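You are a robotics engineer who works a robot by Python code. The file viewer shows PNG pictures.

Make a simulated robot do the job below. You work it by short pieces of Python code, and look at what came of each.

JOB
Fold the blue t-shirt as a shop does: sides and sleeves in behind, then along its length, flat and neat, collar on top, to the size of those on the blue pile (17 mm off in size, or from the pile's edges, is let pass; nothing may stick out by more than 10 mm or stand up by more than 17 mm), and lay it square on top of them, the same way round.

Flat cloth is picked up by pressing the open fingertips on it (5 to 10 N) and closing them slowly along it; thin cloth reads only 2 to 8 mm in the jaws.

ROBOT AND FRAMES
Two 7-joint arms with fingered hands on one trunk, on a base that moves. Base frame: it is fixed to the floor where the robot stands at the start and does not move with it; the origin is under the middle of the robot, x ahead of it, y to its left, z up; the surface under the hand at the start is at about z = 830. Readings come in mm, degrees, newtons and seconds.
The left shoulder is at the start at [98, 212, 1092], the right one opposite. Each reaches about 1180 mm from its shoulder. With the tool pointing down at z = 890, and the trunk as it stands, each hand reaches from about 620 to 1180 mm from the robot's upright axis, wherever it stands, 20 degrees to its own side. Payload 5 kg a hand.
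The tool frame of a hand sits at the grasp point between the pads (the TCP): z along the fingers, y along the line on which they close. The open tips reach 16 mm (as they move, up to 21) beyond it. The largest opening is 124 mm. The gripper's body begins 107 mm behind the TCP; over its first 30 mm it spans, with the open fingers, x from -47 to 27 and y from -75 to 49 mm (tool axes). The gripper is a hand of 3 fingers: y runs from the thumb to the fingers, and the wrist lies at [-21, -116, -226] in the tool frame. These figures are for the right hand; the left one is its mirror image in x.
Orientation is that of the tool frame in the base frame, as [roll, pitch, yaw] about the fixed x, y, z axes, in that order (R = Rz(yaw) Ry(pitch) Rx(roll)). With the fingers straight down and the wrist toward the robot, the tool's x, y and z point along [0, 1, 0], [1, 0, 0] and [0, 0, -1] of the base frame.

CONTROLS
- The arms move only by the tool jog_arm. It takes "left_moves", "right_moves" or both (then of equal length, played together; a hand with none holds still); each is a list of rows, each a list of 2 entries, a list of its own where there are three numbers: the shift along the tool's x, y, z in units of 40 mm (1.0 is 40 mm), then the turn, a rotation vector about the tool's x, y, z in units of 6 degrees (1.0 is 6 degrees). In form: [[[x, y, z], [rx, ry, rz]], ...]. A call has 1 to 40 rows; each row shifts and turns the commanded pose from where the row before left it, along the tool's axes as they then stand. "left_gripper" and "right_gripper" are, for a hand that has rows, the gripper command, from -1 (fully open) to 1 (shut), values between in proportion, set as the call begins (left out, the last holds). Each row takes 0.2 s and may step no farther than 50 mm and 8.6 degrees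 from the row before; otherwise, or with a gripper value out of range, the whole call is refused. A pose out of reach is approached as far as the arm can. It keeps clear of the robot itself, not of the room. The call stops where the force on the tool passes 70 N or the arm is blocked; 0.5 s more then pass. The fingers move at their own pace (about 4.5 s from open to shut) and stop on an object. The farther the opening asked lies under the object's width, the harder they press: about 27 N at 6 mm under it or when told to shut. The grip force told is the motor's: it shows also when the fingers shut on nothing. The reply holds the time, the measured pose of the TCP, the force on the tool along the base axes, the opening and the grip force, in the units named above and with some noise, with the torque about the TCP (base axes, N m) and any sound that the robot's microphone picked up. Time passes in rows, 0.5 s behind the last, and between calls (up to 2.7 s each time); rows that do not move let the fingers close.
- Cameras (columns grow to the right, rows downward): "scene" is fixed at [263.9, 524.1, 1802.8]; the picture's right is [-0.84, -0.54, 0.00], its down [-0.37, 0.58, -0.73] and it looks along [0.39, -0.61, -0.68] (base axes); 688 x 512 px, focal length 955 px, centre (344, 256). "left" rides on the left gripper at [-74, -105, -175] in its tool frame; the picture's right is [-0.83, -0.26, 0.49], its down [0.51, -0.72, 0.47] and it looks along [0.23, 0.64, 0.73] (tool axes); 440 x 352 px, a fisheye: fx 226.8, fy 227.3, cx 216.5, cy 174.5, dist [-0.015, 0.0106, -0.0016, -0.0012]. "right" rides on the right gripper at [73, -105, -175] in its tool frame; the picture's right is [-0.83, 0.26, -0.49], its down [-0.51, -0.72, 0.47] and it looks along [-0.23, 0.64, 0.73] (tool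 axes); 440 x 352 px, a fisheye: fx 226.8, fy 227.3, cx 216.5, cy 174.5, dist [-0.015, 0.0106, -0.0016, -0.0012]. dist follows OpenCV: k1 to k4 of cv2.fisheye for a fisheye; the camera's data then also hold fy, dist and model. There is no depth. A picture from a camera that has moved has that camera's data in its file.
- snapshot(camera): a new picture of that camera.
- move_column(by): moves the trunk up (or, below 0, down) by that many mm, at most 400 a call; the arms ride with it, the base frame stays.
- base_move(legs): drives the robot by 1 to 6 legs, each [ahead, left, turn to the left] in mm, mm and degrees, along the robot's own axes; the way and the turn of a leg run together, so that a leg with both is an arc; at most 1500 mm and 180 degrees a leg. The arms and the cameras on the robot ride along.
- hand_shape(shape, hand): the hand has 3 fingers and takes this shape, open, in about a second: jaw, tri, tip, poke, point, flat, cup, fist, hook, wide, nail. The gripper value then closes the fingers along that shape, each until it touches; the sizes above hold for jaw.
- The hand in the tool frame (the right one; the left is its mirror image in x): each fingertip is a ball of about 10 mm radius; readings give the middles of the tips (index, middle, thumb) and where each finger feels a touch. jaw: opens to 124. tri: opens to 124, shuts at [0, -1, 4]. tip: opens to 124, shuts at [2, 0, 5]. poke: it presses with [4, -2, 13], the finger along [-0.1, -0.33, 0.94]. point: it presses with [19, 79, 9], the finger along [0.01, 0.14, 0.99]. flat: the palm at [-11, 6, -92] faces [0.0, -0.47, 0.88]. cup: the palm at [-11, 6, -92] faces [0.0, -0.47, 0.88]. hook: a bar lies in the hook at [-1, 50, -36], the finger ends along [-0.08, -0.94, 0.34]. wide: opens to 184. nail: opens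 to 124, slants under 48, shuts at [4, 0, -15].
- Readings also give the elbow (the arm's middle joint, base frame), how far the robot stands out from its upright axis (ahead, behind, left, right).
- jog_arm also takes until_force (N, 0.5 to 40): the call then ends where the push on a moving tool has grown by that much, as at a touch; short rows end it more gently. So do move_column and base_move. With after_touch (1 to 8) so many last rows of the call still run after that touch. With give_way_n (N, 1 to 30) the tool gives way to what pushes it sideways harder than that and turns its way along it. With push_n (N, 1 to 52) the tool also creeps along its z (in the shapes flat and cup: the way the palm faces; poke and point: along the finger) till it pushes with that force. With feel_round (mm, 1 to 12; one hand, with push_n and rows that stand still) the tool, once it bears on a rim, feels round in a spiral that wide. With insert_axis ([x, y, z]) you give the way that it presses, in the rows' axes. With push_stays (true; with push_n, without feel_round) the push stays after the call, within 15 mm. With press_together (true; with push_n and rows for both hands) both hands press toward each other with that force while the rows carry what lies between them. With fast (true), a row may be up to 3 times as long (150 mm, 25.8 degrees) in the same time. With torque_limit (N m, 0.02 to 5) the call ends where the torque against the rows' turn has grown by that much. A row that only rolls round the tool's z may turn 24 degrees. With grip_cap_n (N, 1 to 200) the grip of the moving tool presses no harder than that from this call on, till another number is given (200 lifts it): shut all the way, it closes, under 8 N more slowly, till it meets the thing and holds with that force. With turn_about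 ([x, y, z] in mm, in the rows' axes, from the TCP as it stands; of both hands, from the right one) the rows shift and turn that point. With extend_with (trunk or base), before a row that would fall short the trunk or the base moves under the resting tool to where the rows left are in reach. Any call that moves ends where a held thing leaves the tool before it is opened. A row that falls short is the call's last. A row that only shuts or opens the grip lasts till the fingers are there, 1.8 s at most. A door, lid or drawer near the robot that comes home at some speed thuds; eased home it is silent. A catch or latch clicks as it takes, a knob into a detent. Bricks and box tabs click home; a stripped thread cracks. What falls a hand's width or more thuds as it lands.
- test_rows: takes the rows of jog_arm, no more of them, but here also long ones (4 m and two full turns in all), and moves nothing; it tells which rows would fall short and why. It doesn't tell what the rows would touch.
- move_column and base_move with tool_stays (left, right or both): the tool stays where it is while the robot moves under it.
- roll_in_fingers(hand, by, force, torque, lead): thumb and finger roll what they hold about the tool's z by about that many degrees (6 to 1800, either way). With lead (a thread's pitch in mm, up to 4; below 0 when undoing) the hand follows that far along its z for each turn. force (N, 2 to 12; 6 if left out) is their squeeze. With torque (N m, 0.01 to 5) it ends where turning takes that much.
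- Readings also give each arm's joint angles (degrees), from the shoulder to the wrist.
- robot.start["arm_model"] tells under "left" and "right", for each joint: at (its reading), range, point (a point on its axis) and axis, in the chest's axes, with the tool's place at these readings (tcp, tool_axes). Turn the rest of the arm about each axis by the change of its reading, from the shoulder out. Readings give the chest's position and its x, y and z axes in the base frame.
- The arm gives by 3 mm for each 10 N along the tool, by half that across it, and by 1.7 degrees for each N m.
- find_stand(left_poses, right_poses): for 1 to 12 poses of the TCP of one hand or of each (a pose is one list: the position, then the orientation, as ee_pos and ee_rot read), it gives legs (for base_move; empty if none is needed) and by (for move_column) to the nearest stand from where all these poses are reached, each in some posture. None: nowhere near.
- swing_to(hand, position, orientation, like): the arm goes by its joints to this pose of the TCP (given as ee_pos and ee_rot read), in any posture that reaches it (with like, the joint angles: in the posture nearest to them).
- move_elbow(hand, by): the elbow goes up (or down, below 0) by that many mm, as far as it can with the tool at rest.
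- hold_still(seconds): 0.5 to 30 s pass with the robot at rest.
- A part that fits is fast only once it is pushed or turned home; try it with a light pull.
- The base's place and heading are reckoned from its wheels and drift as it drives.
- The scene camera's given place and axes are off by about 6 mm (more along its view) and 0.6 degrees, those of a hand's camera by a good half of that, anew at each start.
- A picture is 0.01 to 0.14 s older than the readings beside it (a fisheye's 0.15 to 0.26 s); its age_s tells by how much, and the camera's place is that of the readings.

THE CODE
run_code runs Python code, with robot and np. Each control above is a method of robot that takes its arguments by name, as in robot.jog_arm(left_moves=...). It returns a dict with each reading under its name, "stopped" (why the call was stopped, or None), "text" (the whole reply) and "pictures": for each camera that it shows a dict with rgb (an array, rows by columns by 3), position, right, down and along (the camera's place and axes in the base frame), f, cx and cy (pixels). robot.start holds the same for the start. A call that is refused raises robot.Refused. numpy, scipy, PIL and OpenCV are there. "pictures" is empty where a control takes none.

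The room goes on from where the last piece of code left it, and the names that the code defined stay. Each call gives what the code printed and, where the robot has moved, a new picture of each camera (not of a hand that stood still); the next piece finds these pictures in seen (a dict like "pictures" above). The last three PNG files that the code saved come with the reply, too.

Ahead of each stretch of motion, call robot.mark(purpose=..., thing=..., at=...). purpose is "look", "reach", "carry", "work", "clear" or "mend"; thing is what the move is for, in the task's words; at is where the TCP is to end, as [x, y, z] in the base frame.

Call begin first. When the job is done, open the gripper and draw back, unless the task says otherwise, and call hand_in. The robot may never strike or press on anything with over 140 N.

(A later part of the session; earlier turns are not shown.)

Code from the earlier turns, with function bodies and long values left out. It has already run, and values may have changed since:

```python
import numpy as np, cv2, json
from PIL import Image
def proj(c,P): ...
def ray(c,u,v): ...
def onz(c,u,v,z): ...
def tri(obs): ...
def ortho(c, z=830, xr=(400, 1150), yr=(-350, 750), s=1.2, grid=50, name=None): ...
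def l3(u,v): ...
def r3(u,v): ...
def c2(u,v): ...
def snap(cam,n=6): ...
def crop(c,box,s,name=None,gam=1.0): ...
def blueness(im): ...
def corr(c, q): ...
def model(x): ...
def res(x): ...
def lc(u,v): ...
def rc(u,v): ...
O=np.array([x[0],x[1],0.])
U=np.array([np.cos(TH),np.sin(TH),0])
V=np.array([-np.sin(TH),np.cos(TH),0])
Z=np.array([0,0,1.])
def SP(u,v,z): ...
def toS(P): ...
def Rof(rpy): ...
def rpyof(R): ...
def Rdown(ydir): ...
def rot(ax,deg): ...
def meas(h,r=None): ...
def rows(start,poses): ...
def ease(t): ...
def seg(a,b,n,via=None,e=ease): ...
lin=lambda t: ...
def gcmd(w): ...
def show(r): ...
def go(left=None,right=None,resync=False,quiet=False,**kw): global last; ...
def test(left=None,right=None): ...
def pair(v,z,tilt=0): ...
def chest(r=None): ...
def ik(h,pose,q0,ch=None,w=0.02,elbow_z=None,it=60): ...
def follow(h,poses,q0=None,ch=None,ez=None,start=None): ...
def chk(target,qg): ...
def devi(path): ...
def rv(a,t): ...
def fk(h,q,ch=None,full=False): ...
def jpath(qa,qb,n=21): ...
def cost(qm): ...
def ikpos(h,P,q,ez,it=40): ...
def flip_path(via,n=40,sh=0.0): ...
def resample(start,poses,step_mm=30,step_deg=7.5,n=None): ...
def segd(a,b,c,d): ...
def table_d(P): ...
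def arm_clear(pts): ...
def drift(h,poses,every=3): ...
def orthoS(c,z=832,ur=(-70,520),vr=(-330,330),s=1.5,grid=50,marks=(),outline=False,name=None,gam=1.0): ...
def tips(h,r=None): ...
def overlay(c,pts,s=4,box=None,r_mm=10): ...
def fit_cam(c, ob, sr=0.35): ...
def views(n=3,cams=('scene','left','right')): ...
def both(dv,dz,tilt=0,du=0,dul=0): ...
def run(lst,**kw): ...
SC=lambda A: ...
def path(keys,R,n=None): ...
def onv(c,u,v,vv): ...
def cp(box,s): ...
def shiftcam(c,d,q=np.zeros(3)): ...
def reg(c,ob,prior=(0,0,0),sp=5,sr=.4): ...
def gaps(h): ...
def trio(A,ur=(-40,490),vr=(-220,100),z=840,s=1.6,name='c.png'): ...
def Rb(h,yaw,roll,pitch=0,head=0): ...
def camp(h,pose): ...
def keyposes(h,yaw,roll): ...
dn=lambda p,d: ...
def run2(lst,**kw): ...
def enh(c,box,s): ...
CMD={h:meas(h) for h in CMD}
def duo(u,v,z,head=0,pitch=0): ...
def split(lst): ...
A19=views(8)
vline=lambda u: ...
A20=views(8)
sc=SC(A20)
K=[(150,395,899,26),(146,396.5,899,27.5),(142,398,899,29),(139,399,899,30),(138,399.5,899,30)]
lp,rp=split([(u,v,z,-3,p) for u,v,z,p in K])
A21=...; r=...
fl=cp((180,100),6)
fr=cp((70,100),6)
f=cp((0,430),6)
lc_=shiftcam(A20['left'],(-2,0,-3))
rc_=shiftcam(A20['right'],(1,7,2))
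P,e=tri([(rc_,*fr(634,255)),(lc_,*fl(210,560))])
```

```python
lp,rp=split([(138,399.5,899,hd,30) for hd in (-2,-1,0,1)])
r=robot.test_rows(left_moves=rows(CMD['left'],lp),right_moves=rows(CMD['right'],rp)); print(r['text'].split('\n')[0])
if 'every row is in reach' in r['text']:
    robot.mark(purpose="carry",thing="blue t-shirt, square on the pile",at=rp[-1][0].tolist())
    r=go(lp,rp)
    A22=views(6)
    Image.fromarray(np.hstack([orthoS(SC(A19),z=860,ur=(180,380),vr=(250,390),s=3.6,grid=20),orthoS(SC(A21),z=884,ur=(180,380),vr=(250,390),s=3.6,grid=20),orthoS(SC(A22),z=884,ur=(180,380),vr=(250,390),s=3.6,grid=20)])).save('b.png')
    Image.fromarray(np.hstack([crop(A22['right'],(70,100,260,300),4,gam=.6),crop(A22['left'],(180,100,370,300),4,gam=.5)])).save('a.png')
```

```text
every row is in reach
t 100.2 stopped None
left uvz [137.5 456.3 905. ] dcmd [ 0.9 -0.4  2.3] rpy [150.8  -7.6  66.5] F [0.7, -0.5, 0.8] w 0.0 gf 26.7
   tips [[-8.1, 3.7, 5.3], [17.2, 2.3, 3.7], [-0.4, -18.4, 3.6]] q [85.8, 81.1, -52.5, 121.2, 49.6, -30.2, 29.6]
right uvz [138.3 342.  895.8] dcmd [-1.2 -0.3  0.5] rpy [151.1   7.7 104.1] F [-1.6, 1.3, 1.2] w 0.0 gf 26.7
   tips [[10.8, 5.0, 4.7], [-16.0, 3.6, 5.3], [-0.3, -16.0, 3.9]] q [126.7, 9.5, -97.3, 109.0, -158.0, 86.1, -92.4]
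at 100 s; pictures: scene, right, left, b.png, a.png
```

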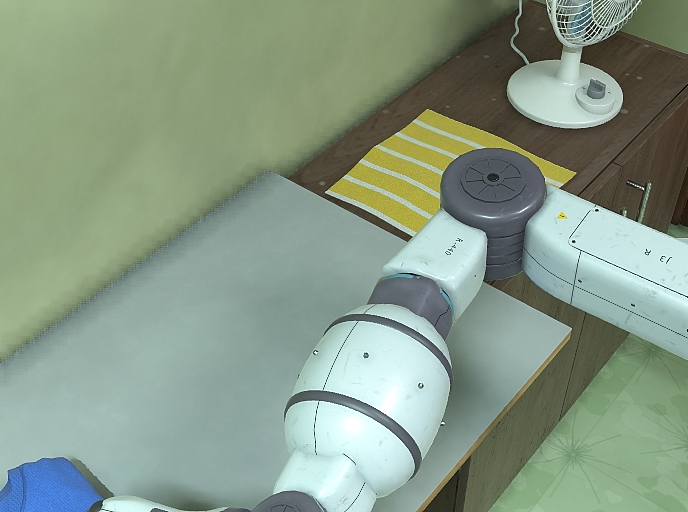

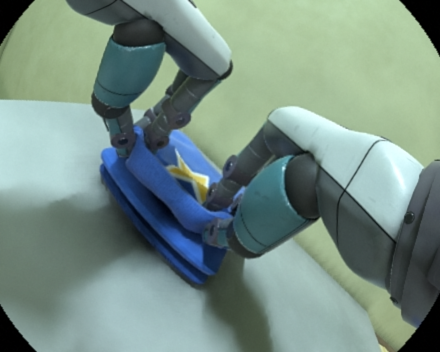

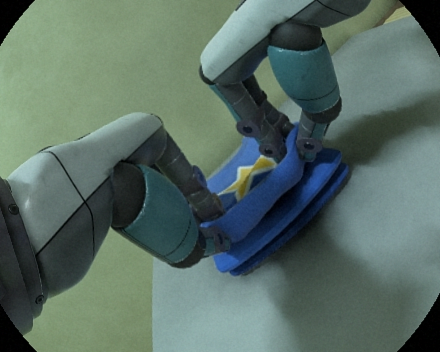

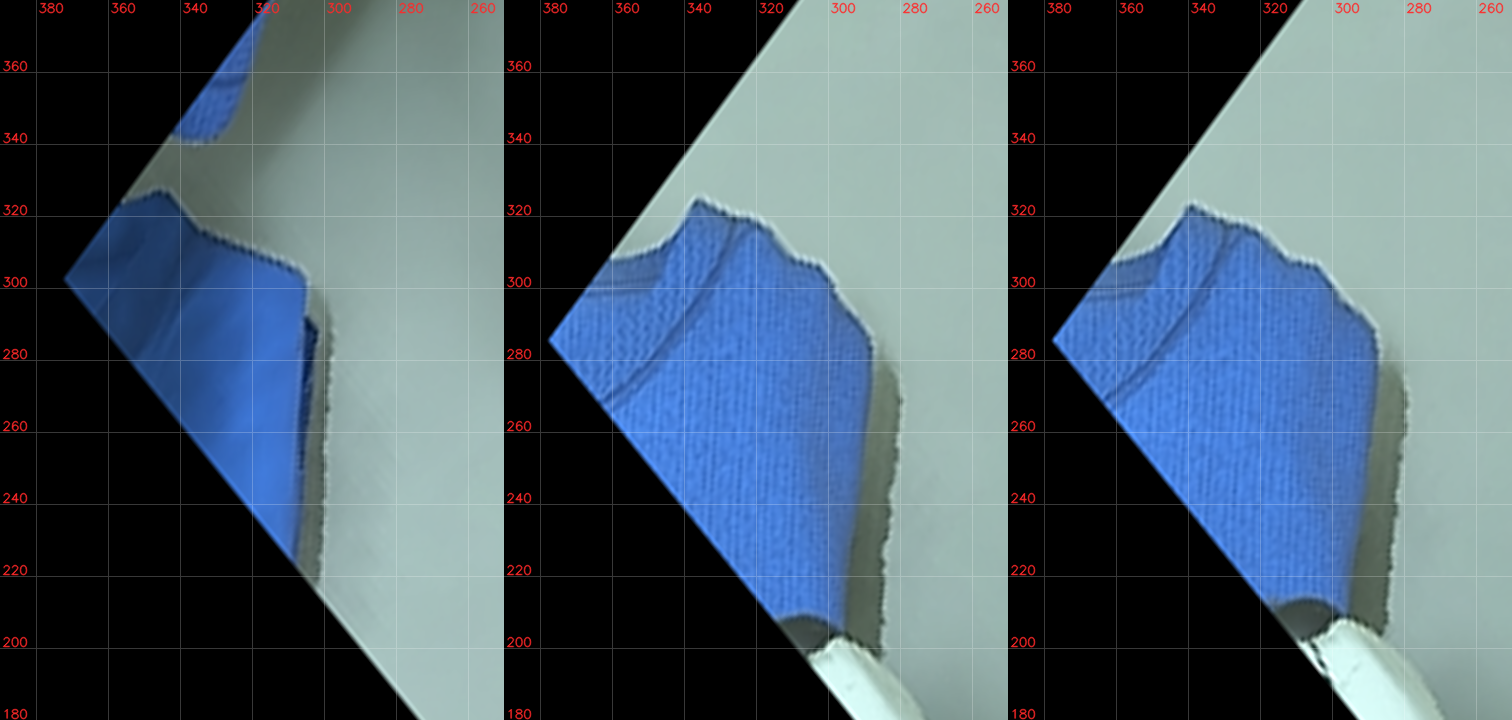

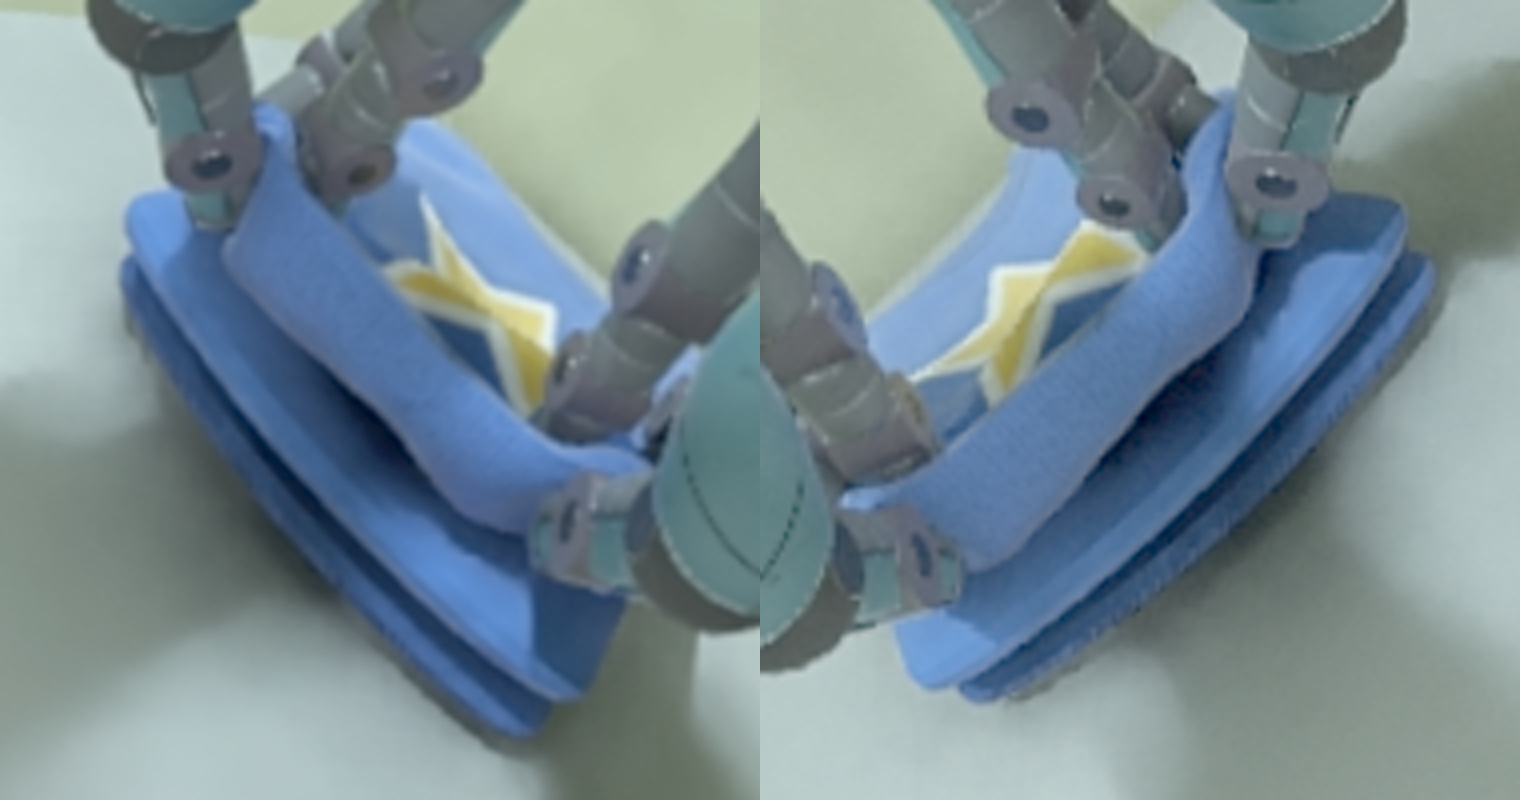

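```python
robot.mark(purpose="clear",thing="blue t-shirt, let go on the pile",at=SP(185,275,985).tolist())
K=[(137,900),(135,901),(133,902),(131,903),(128,904),(125,905),(122,907),(119,910),(116,915),(114,923)]
lp,rp=split([(u,399.5,z,1,30) for u,z in K])
lt=(SP(190,520,990),Rb('left',20,3,0,-3)); rt=(SP(178,275,985),Rb('right',20,3,0,-3))
lp+=seg(lp[-1],lt,9,via=SP(112,470,985)); rp+=seg(rp[-1],rt,9,via=SP(112,328,978))
r=robot.test_rows(left_moves=rows(CMD['left'],lp),right_moves=rows(CMD['right'],rp)); print(r['text'].split('\n')[0])
drift('right',rp,4); drift('left',lp,4)
if 'every row is in reach' in r['text']:
    r=go(lp,rp,left_gripper=gcmd(66),right_gripper=gcmd(66))
    print([l for l in r['text'].split('\n') if any(w in l for w in ('touch','lean','sound','short','left the'))])
    A23=views(8)
    Image.fromarray(np.hstack([crop(A23['right'],(0,60,260,330),3,gam=.7),crop(A23['left'],(180,60,440,330),3,gam=.6)])).save('a.png')
    Image.fromarray(np.hstack([orthoS(A23['left'],z=882,ur=(60,380),vr=(250,540),s=2.6,grid=20,gam=.8),orthoS(A23['right'],z=877,ur=(60,380),vr=(250,540),s=2.6,grid=20,gam=.8)])).save('c.png')
```

```text
every row is in reach
right 0 [ 127.   10.  -97.  109. -158.   86.  -92.] err 0 elbow [ 575. -256. 1094.] clear 208
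right 4 [ 127.    9.  -97.  110. -158.   87.  -92.] err 0 elbow [ 576. -255. 1096.] clear 213
right 8 [ 128.    9.  -96.  112. -157.   89.  -92.] err 0 elbow [ 576. -253. 1102.] clear 225
right 12 [ 129.   11.  -90.  110. -144.   88.  -96.] err 0 elbow [ 573. -270. 1121.] clear 291
right 16 [ 130.   15.  -82.  101. -125.   85. -106.] err 0 elbow [ 567. -304. 1128.] clear 298
right 18 [ 129.   16.  -80.   97. -119.   84. -111.] err 0 elbow [ 565. -313. 1127.] clear 297
left 0 [ 86.  81. -53. 121.  49. -30.  30.] err 0 elbow [ 189.  680. 1044.] clear 216
left 4 [ 85.  83. -52. 123.  49. -30.  31.] err 0 elbow [ 181.  682. 1050.] clear 221
left 8 [ 86.  84. -52. 124.  50. -30.  31.] err 0 elbow [ 170.  685. 1060.] clear 233
left 12 [ 94.  81. -50. 119.  72. -44.  14.] err 0 elbow [ 198.  679. 1056.] clear 294
left 16 [105.  68. -50. 100.  86. -70.   1.] err 0 elbow [ 299.  644. 1040.] clear 306
left 18 [109.  62. -51.  91.  87. -77.  -3.] err 0 elbow [ 339.  623. 1041.] clear 295
t 105.1 stopped None
left uvz [191.7 520.5 990.4] dcmd [1.7 0.3 0.4] rpy [-180.     3.1   61.5] F [-0.2, 0.1, -0.1] w 65.4 gf 0.1
   tips [[-9.1, 42.6, 5.2], [16.4, 42.2, 5.3], [0.2, -44.0, 2.9]] q [109.1, 62.4, -51.3, 90.4, 87.3, -76.9, -3.3]
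right uvz [178.2 275.1 983.7] dcmd [ 0.2  0.  -1.3] rpy [-179.9   -3.2  101.7] F [-0.5, 0.0, -0.1] w 65.6 gf 0.1
   tips [[8.5, 43.1, 5.0], [-16.4, 42.8, 4.1], [0.1, -44.5, 3.8]] q [129.2, 16.6, -80.2, 96.8, -118.8, 83.8, -111.0]
[]
at 105 s; pictures: scene, right, left, a.png, c.png
```

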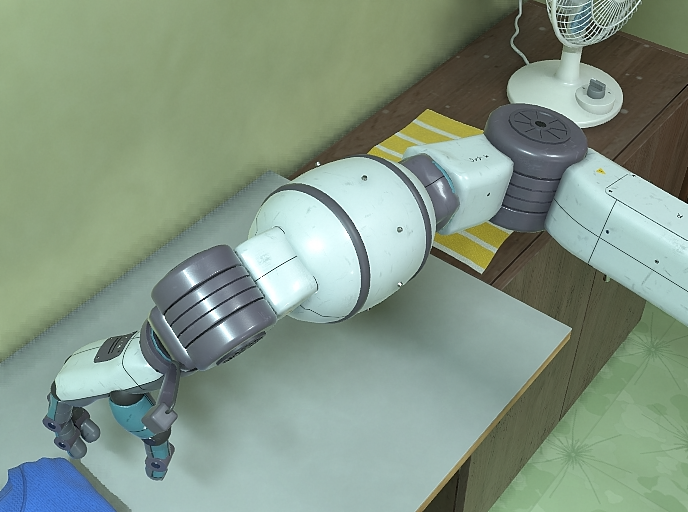

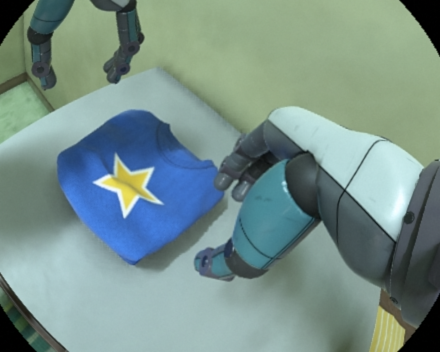

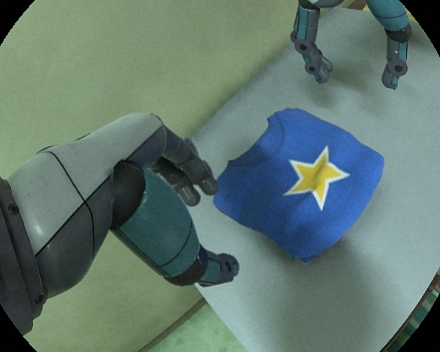

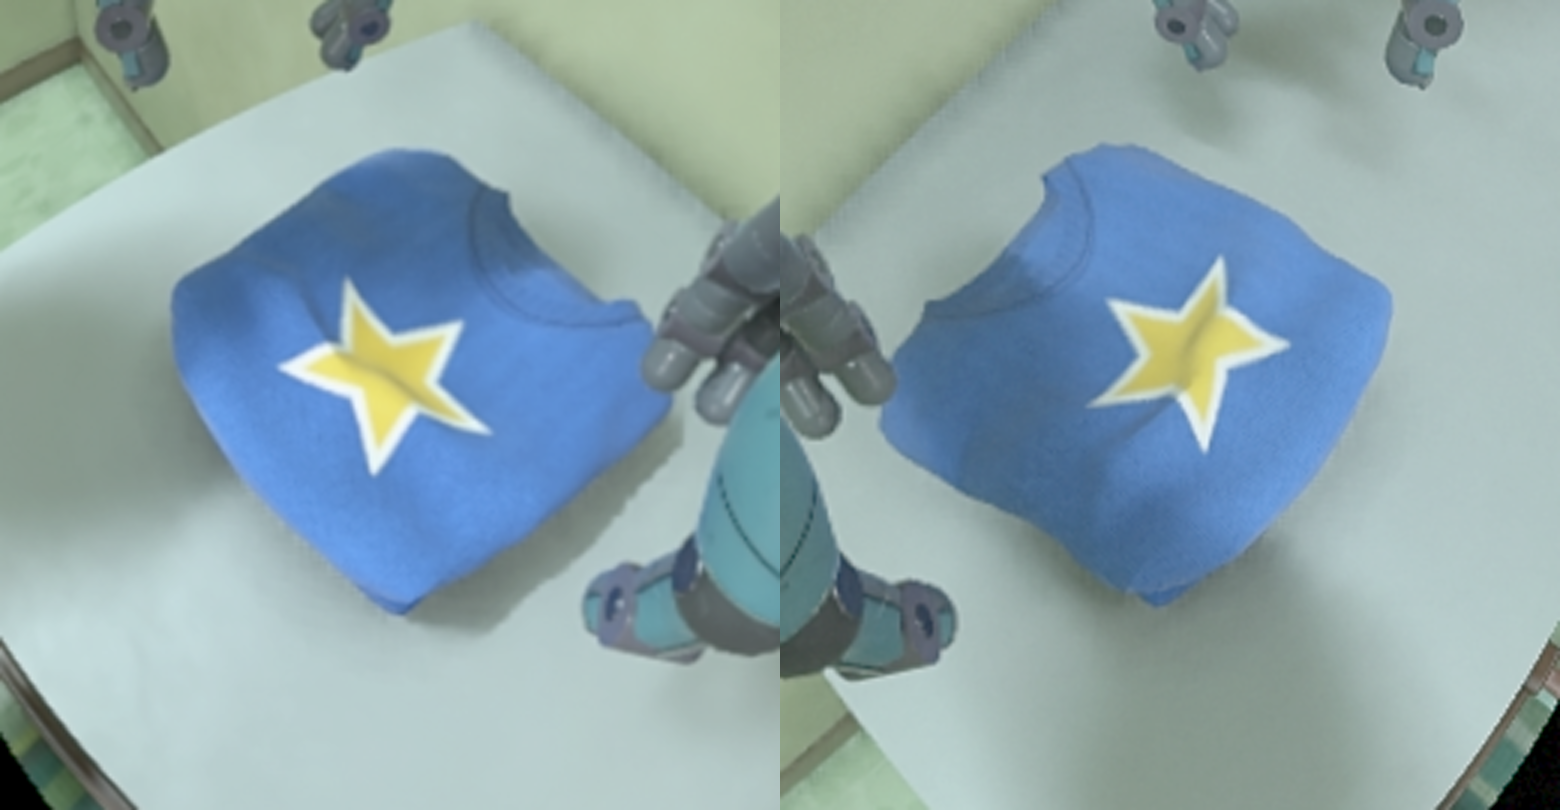

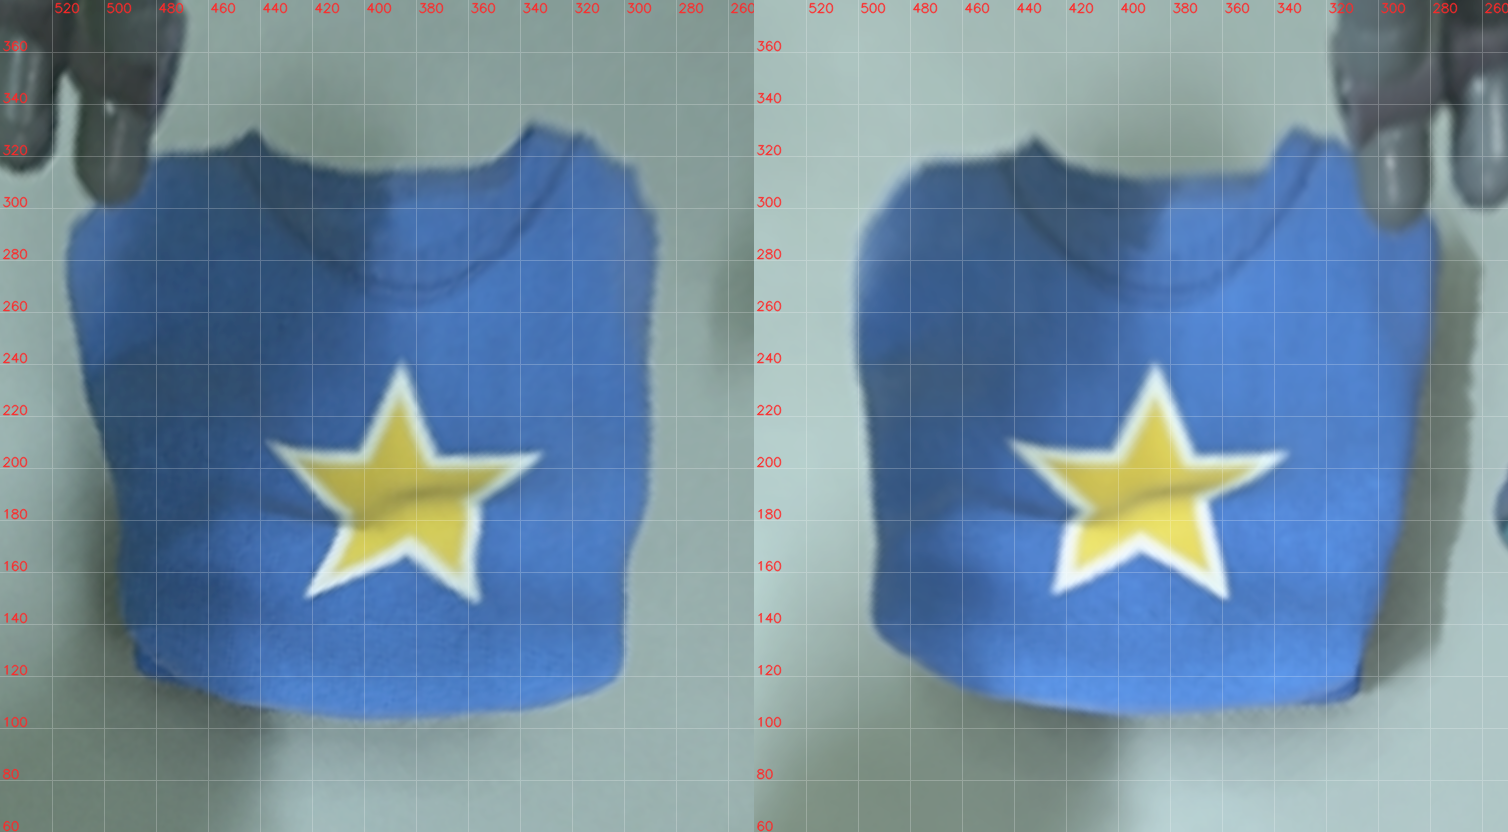

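```python
fL=lambda a,b:proj(A23['left'],SP(380-b/2.6,540-a/2.6,882)); fR=lambda a,b:proj(A23['right'],SP(380-b/2.6,540-(a-754)/2.6,877))
lc_=shiftcam(A23['left'],(-2,-1,-3)); rc_=shiftcam(A23['right'],(0,6,2))
feat=dict(pkL=((253,128),(1034,135)),pkR=((533,121),(1296,126)),ring=((412,298),(1167,300)),top=((402,358),(1155,361)),sL=((264,440),(1007,438)),sR=((544,453),(1291,452)),bL=((304,600),(1052,596)),bR=((480,604),(1228,601)),notch=((410,556),(1141,552)),iL=((345,521),(1076,517)),iR=((479,503),(1211,499)))
for k,(a,b) in feat.items():
    P,e=tri([(lc_,*fL(*a)),(rc_,*fR(*b))]); print(k,toS(P),e)
print(toS(lc_['position']),toS(rc_['position']))
Image.fromarray(enh(A23['right'],(45,95,245,280),6)).save('a.png'); Image.fromarray(enh(A23['left'],(200,95,400,280),6)).save('b.png')
crop(A23['scene'],(0,430,140,512),8,'c.png',.7);
```

```text
pkL [333.3 440.7 873.8] [0.2, 0.2]
pkR [326.7 337.  884.1] [0.1, 0.1]
ring [257.2 384.5 888.7] [0.3, 0.3]
top [234.1 388.7 889.7] [0.2, 0.2]
sL [202.  440.9 894.9] [0.9, 0.9]
sR [197.9 338.  893.2] [0.8, 0.8]
bL [145.  425.6 892.5] [1.4, 1.4]
bR [143.3 361.1 892.7] [1.2, 1.2]
notch [158.  390.4 901.2] [1.1, 1.1]
iL [170.5 413.4 901.1] [1.1, 1.1]
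iR [176.9 365.6 900.9] [1.1, 1.1]
[  68.9  501.  1165.7] [  59.1  310.9 1163.8]
at 105 s; pictures: a.png, b.png, c.png
```

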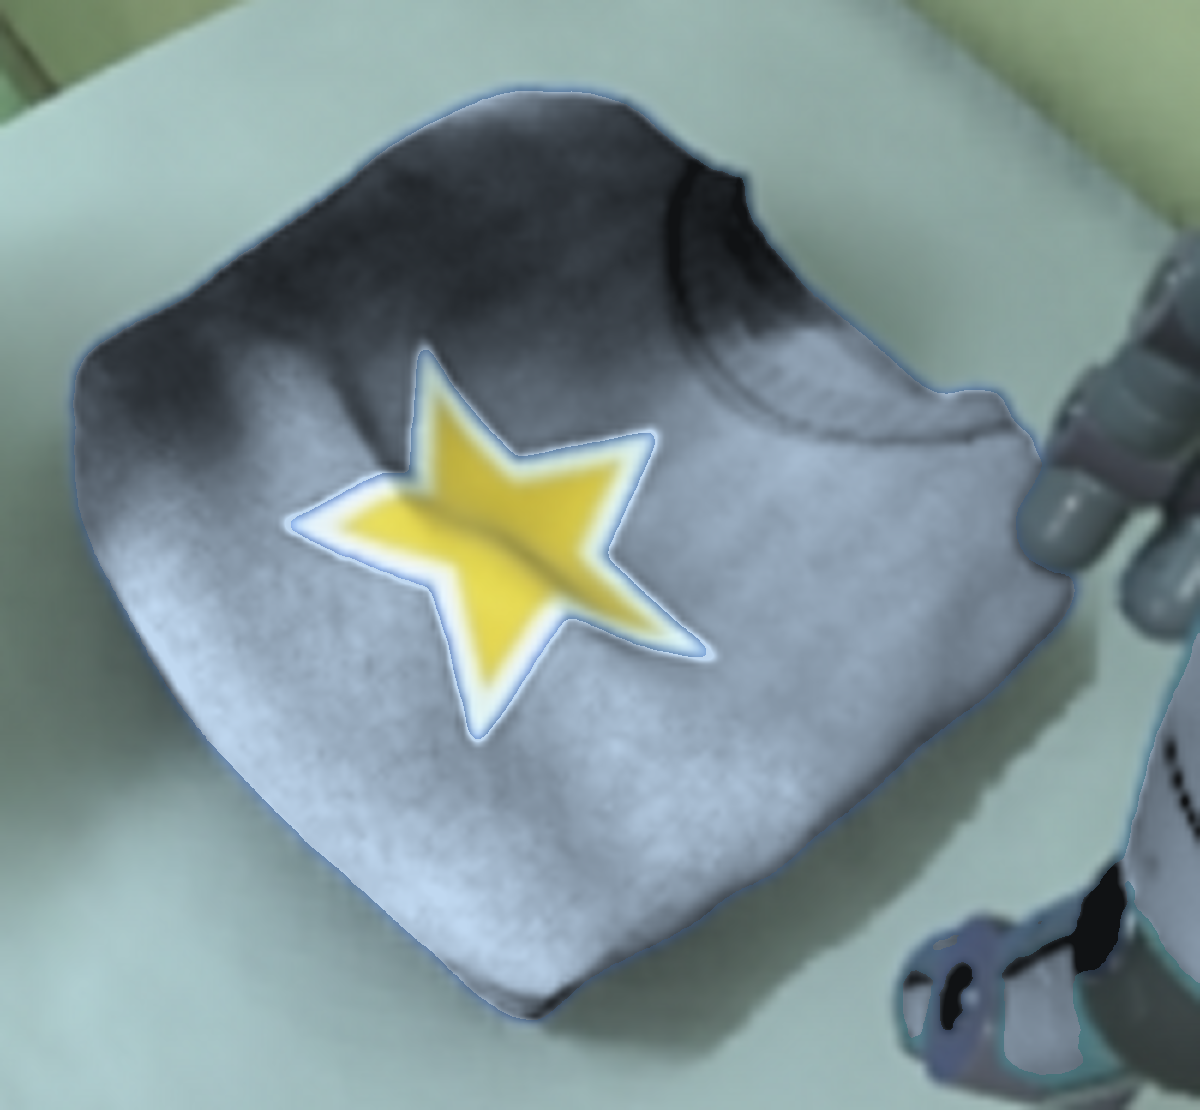

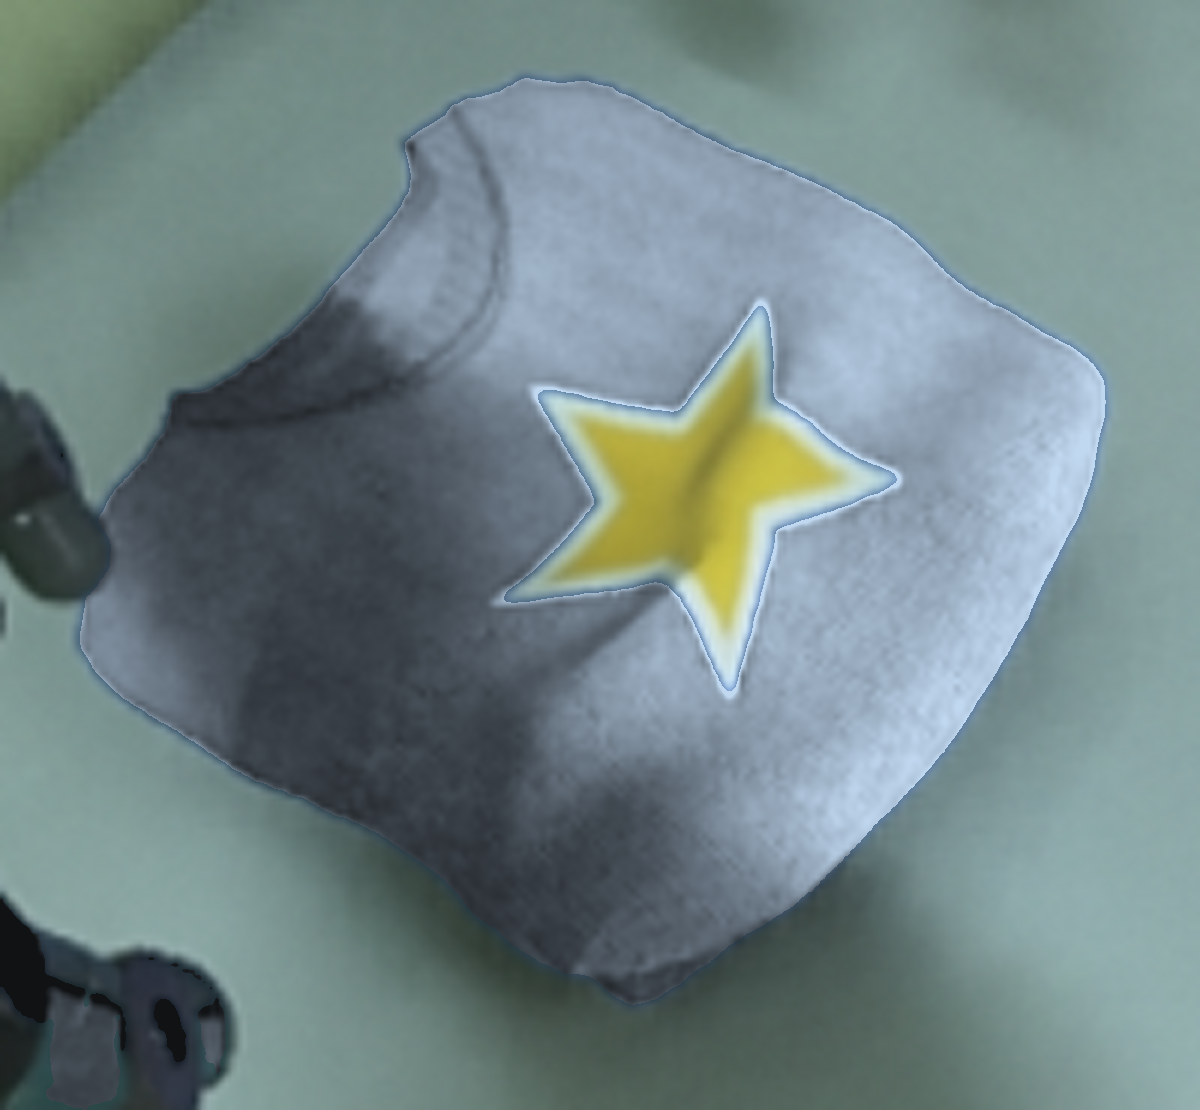

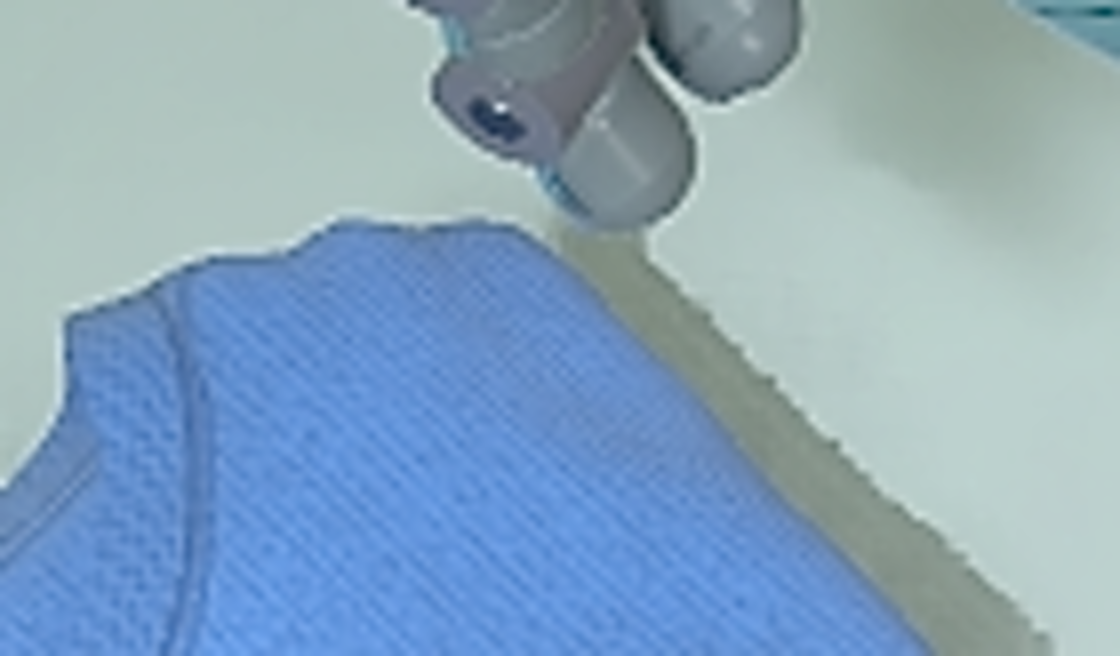

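```python
CMD={h:meas(h) for h in CMD}
RsL=Rb('left',10,0,0,-3); RsR=Rb('right',10,0,0,-3)
def at_index(h,R,u,v,z):
    # true position of the index tip's middle -> told TCP pose
    o=np.array([2,1,3]) if h=='left' else np.array([0,-6,-2])
    t=np.array([-8.7,43,5]) if h=='left' else np.array([8.5,43,5])
    return (SP(u+o[0],v+o[1],z+o[2])-R@t,R)
lt=at_index('left',RsL,268,532,866); rt=at_index('right',RsR,268,264,863)
lp=seg(CMD['left'],lt,9,via=SP(222,552,965)); rp=seg(CMD['right'],rt,9,via=SP(215,243,960))
sqL=[at_index('left',RsL,268,470,883)]; sqR=[at_index('right',RsR,268,310,880)]
drift('right',rp+sqR,4); drift('left',lp+sqL,4)
r=robot.test_rows(left_moves=rows(CMD['left'],lp+sqL),right_moves=rows(CMD['right'],rp+sqR)); print(r['text'])
if 'every row is in reach' in r['text']:
    robot.mark(purpose="mend",thing="blue t-shirt, push the opened side folds back in at the shoulders",at=sqR[0][0].tolist())
    r=go(lp,rp)
    A24=views(8)
    Image.fromarray(np.hstack([crop(A24['right'],(0,40,280,320),2.8,gam=.7),crop(A24['left'],(160,40,440,320),2.8,gam=.55)])).save('a.png')
    crop(A24['scene'],(0,400,170,512),7,'c.png',.7)
```

```text
right 0 [ 129.   17.  -80.   97. -119.   84. -111.] err 0 elbow [ 565. -317. 1125.] clear 295
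right 4 [ 127.   18.  -83.   95. -123.   84. -108.] err 0 elbow [ 564. -322. 1105.] clear 275
right 8 [ 123.   17.  -87.   93. -128.   83. -104.] err 0 elbow [ 566. -315. 1074.] clear 244
right 9 [ 125.   11.  -86.   88. -127.   84. -104.] err 0 elbow [ 574. -270. 1084.] clear 254
left 0 [109.  62. -52.  90.  87. -76.  -3.] err 0 elbow [ 341.  622. 1042.] clear 293
left 4 [106.  62. -53.  88.  82. -72.  -1.] err 0 elbow [ 342.  620. 1029.] clear 268
left 8 [102.  62. -55.  88.  76. -66.   3.] err 0 elbow [ 337.  619. 1009.] clear 228
left 9 [104.  59. -56.  93.  73. -68.  11.] err 0 elbow [ 354.  609. 1010.] clear 233
every row is in reach
left fingertips at the last pose, as now bent (base frame): [[883.0, 351.0, 887.0], [891.0, 374.0, 887.0], [805.0, 387.0, 889.0]]
right fingertips at the last pose, as now bent (base frame): [[867.0, 184.0, 879.0], [867.0, 159.0, 879.0], [780.0, 173.0, 880.0]]
t 108.0 stopped None
left uvz [229.6 550.7 874.8] dcmd [-0.5 -0.4  0.8] rpy [-179.8    0.2   71.4] F [-0.2, 0.4, -0.4] w 65.4 gf 0.0
   tips [[-9.1, 42.6, 5.2], [16.4, 42.2, 5.3], [0.2, -44.0, 2.9]] q [102.0, 61.7, -55.1, 88.2, 76.3, -66.3, 3.4]
right uvz [225.4 242.5 867.5] dcmd [-1.1 -1.7  1.5] rpy [179.9   0.   91.2] F [-0.3, 0.0, -0.2] w 65.6 gf 0.0
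   tips [[8.5, 43.1, 5.0], [-16.4, 42.8, 4.1], [0.1, -44.5, 3.8]] q [123.6, 16.9, -87.1, 93.5, -128.0, 83.2, -103.3]
at 108 s; pictures: scene, right, left, a.png, c.png
```

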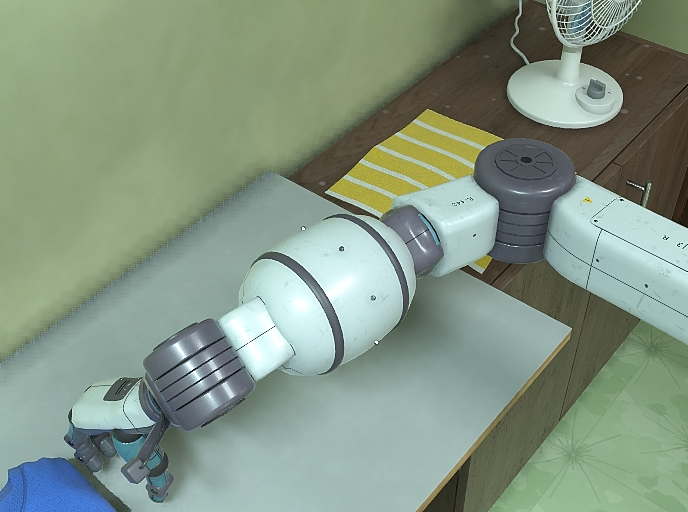

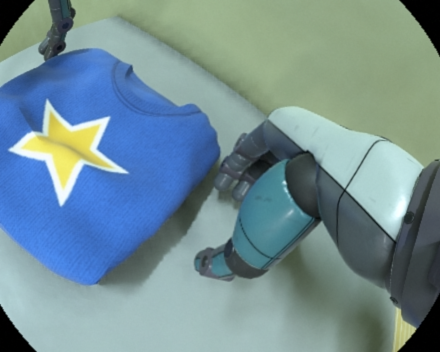

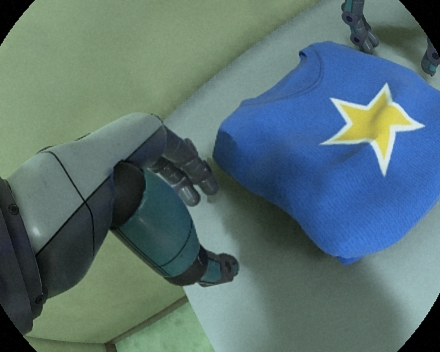

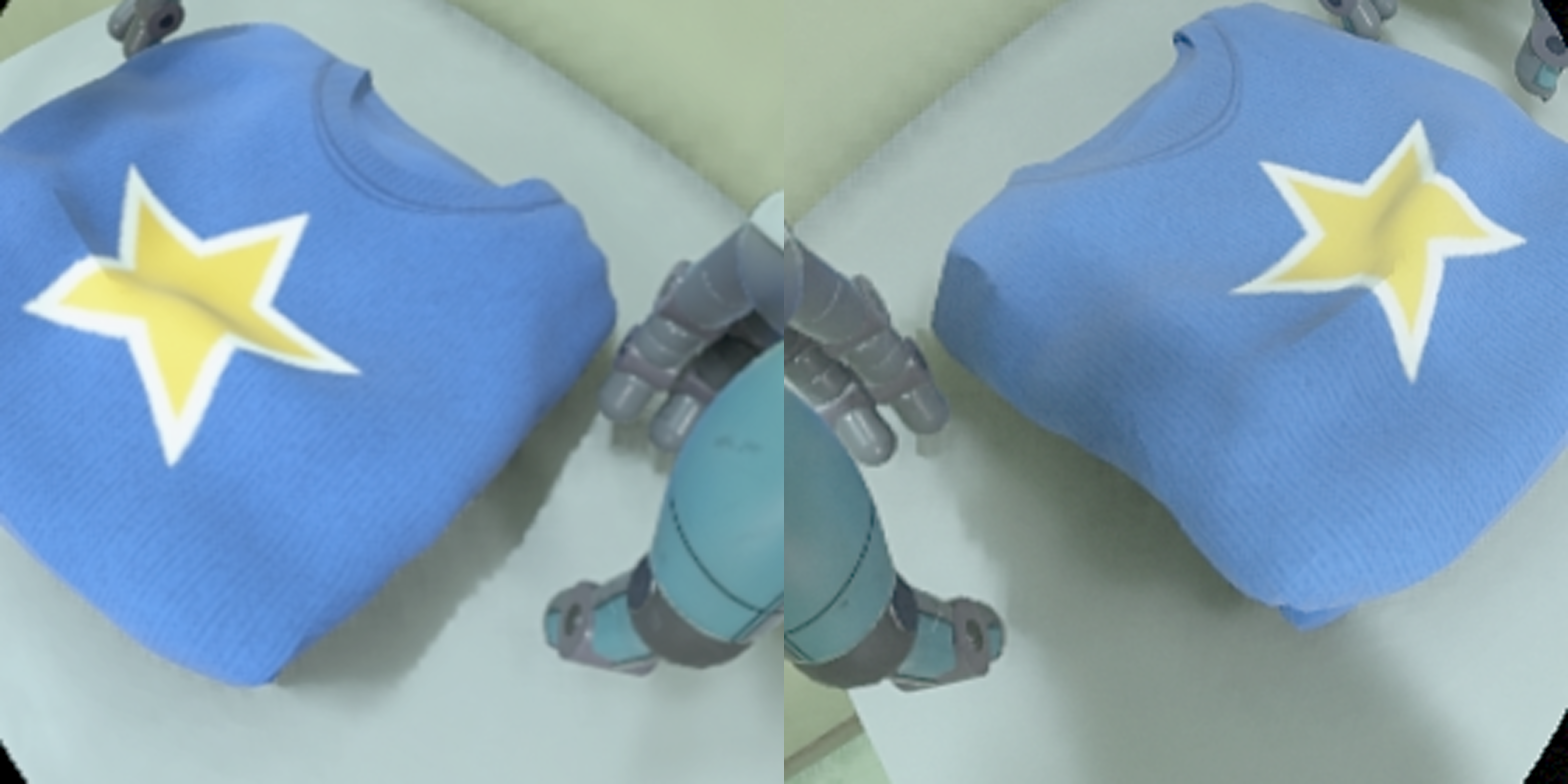

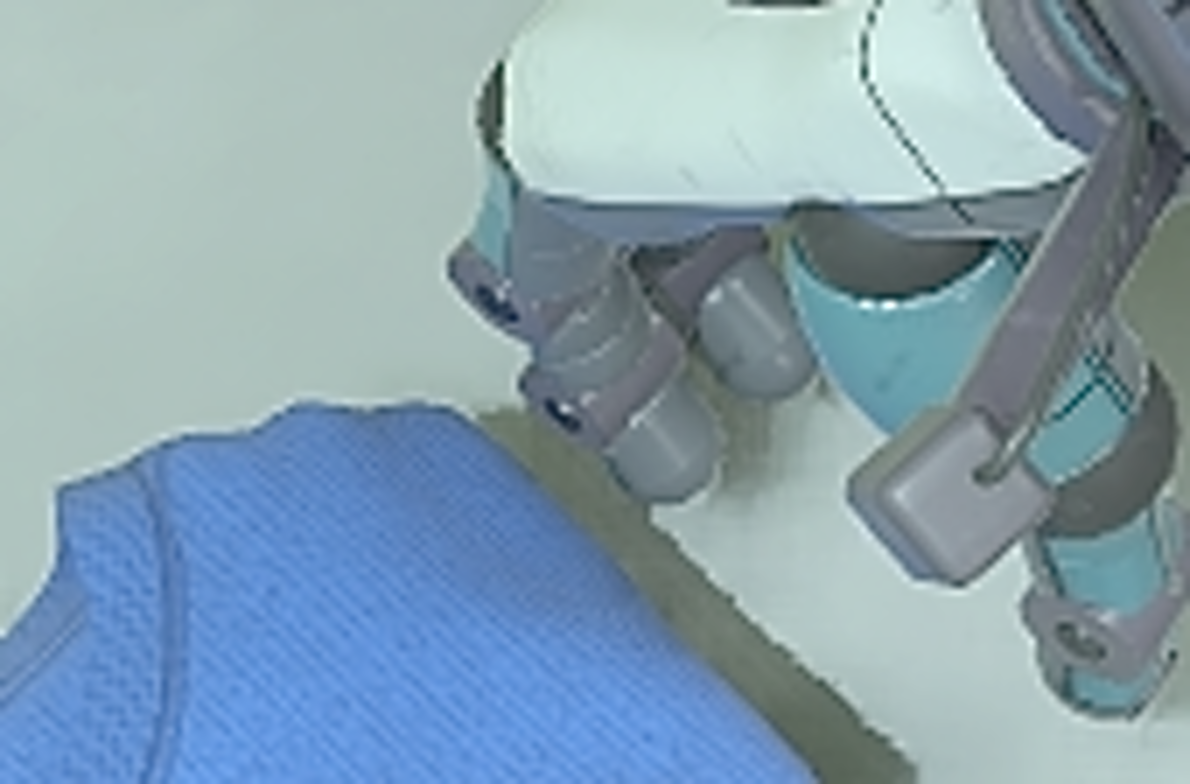

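```python
def mask(c):
    a=c['rgb'].astype(float)+1; bl=blueness(c['rgb'])
    blue=(bl>.2)&(a[...,2]>1.18*a[...,1])
    m=cv2.morphologyEx(blue.astype(np.uint8),cv2.MORPH_CLOSE,np.ones((3,3),np.uint8))
    n,lab,st,_=cv2.connectedComponentsWithStats(m); m=(lab==1+np.argmax(st[1:,4])).astype(np.uint8)
    cs,_=cv2.findContours(m,cv2.RETR_EXTERNAL,cv2.CHAIN_APPROX_NONE); cv2.drawContours(m,cs,-1,1,-1)
    return m
def hull_sections(cams,us,vr=(265,535),zr=(830,930),s=2.6):
    out=[]; ms=[mask(c) for c in cams]
    for u in us:
        vv=vr[1]-(np.arange(int((vr[1]-vr[0])*s))+.5)/s; zz=zr[1]-(np.arange(int((zr[1]-zr[0])*s))+.5)/s
        P=O+U*u+vv[None,:,None]*V+zz[:,None,None]*Z; cnt=np.zeros(P.shape[:2])
        for c,m in zip(cams,ms):
            uv=proj(c,P).astype(np.float32); ins=cv2.remap(m.astype(np.float32),uv[...,0],uv[...,1],cv2.INTER_LINEAR,borderMode=cv2.BORDER_CONSTANT,borderValue=1)
            cnt+=ins<.5
        im=np.clip(255-cnt*70,0,255)*np.where(cnt>0,.6,1); im=np.repeat(im[...,None],3,2).astype(np.uint8).copy()
        for z in range(840,930,20): cv2.line(im,(0,int((zr[1]-z)*s)),(im.shape[1],int((zr[1]-z)*s)),(255,120,120),1); cv2.putText(im,str(z),(2,int((zr[1]-z)*s)-2),0,.4,(255,255,0),1)
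        for v in range(280,535,20): cv2.line(im,(int((vr[1]-v)*s),0),(int((vr[1]-v)*s),im.shape[0]),(255,170,170),1); cv2.putText(im,str(v),(int((vr[1]-v)*s)+2,12),0,.4,(0,120,255),1)
        cv2.putText(im,'u=%d'%u,(330,60),0,.7,(0,0,255),2); out.append(im)
    return out
LC=lambda A:shiftcam(A['left'],(-2,-1,-3)); RC=lambda A:shiftcam(A['right'],(0,6,2))
o=hull_sections([LC(A23),RC(A23),LC(A24),RC(A24),SC(A24)],[285,268,240,210,180,140])
Image.fromarray(np.vstack([np.hstack(o[i:i+2]) for i in (0,2,4)])).save('a.png')
```

```text
at 108 s; pictures: a.png
```

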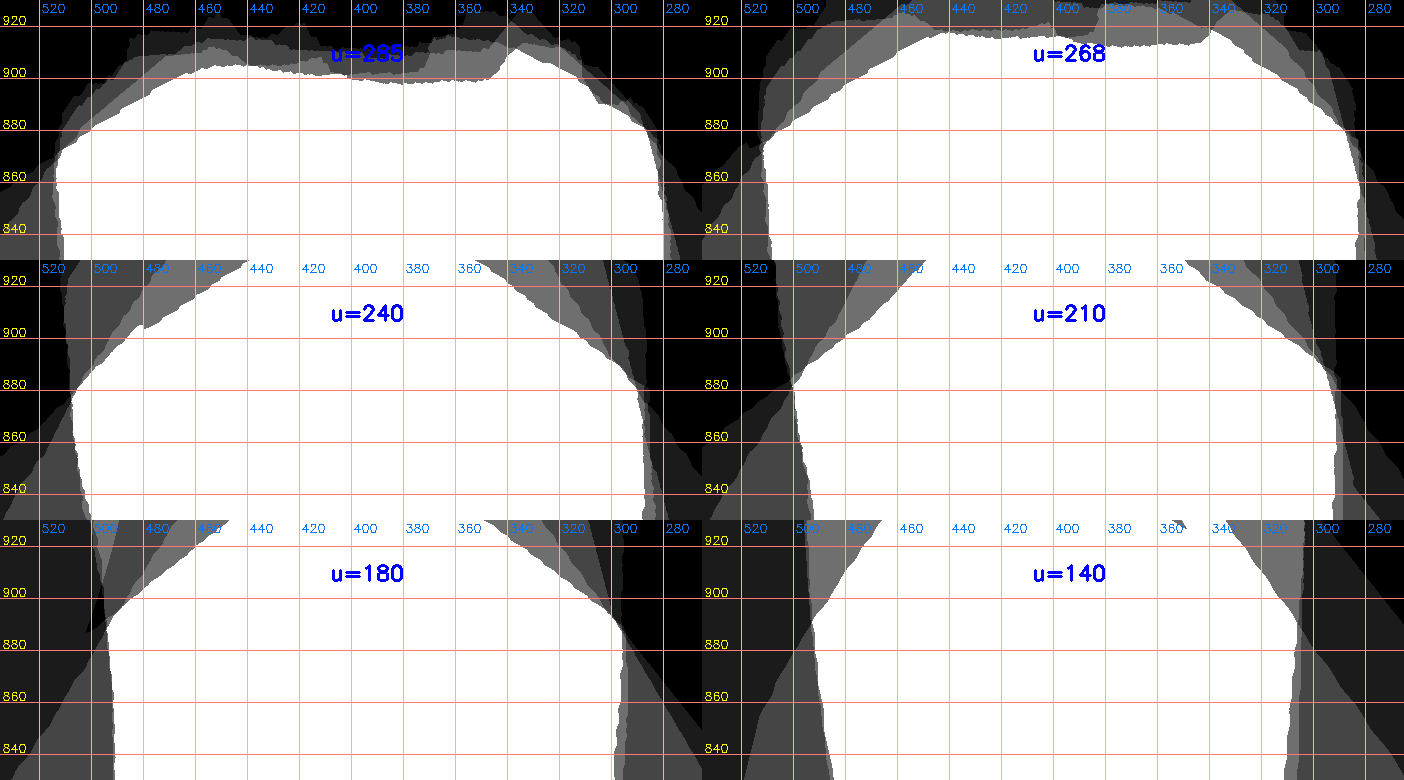

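```python
robot.mark(purpose="mend",thing="blue t-shirt, push the opened side folds back in at the shoulders",at=at_index('right',RsR,268,313,881)[0].tolist())
KL=[(527,865),(522,865),(517,866),(512,868),(507,871),(502,874),(497,877),(492,880),(487,882),(482,883),(477,884),(472,884),(468,884)]
KR=[(269,864),(274,864),(278,865),(282,867),(286,870),(290,873),(294,876),(298,878),(302,880),(305,881),(308,882),(311,882),(314,882)]
lp=[at_index('left',RsL,268-i*.5,v,z) for i,(v,z) in enumerate(KL)]
rp=[at_index('right',Rb('right',10-5*min(1,(i+1)/8),0,0,-3),268-i*.5,v,z) for i,(v,z) in enumerate(KR)]
r=go(lp,rp)
A25=views(8)
Image.fromarray(np.hstack([crop(A25['right'],(0,40,280,320),2.8,gam=.7),crop(A25['left'],(160,40,440,320),2.8,gam=.55)])).save('a.png')
def top2(A,z=886,name='c.png'):
    ims=[orthoS(c,z=z,ur=(70,370),vr=(255,545),s=2.6,grid=20,gam=.75) for c in (LC(A),RC(A))]
    ol=[(115,316),(111,380),(114,440),(121,488),(300,484),(316,482),(323,452),(333,441),(319,393),(327,342),(315,333),(303,304)]
    for im in ims: cv2.polylines(im,[np.array([((545-v)*2.6,(370-u)*2.6) for u,v in ol],np.int32)],True,(255,255,0),1,cv2.LINE_AA)
    Image.fromarray(np.hstack(ims)).save(name)
top2(A25)
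```

```text
t 111.1 stopped None
left uvz [222.8 486.2 892.6] dcmd [-1.4 -0.8  0.6] rpy [-179.7    0.1   71.4] F [0.1, 0.5, -0.1] w 65.4 gf 0.1
   tips [[-9.1, 42.6, 5.2], [16.4, 42.2, 5.3], [0.2, -44.0, 2.9]] q [103.7, 60.1, -56.2, 94.7, 72.8, -68.9, 11.9]
right uvz [218.6 296.9 886.1] dcmd [-0.8 -1.   1.1] rpy [-179.9    0.    86.2] F [-0.3, 0.0, -0.3] w 65.6 gf 0.1
   tips [[8.5, 43.1, 5.0], [-16.4, 42.8, 4.1], [0.1, -44.5, 3.8]] q [125.1, 9.6, -86.6, 87.8, -127.4, 87.7, -98.3]
at 111 s; pictures: scene, right, left, a.png, c.png
```

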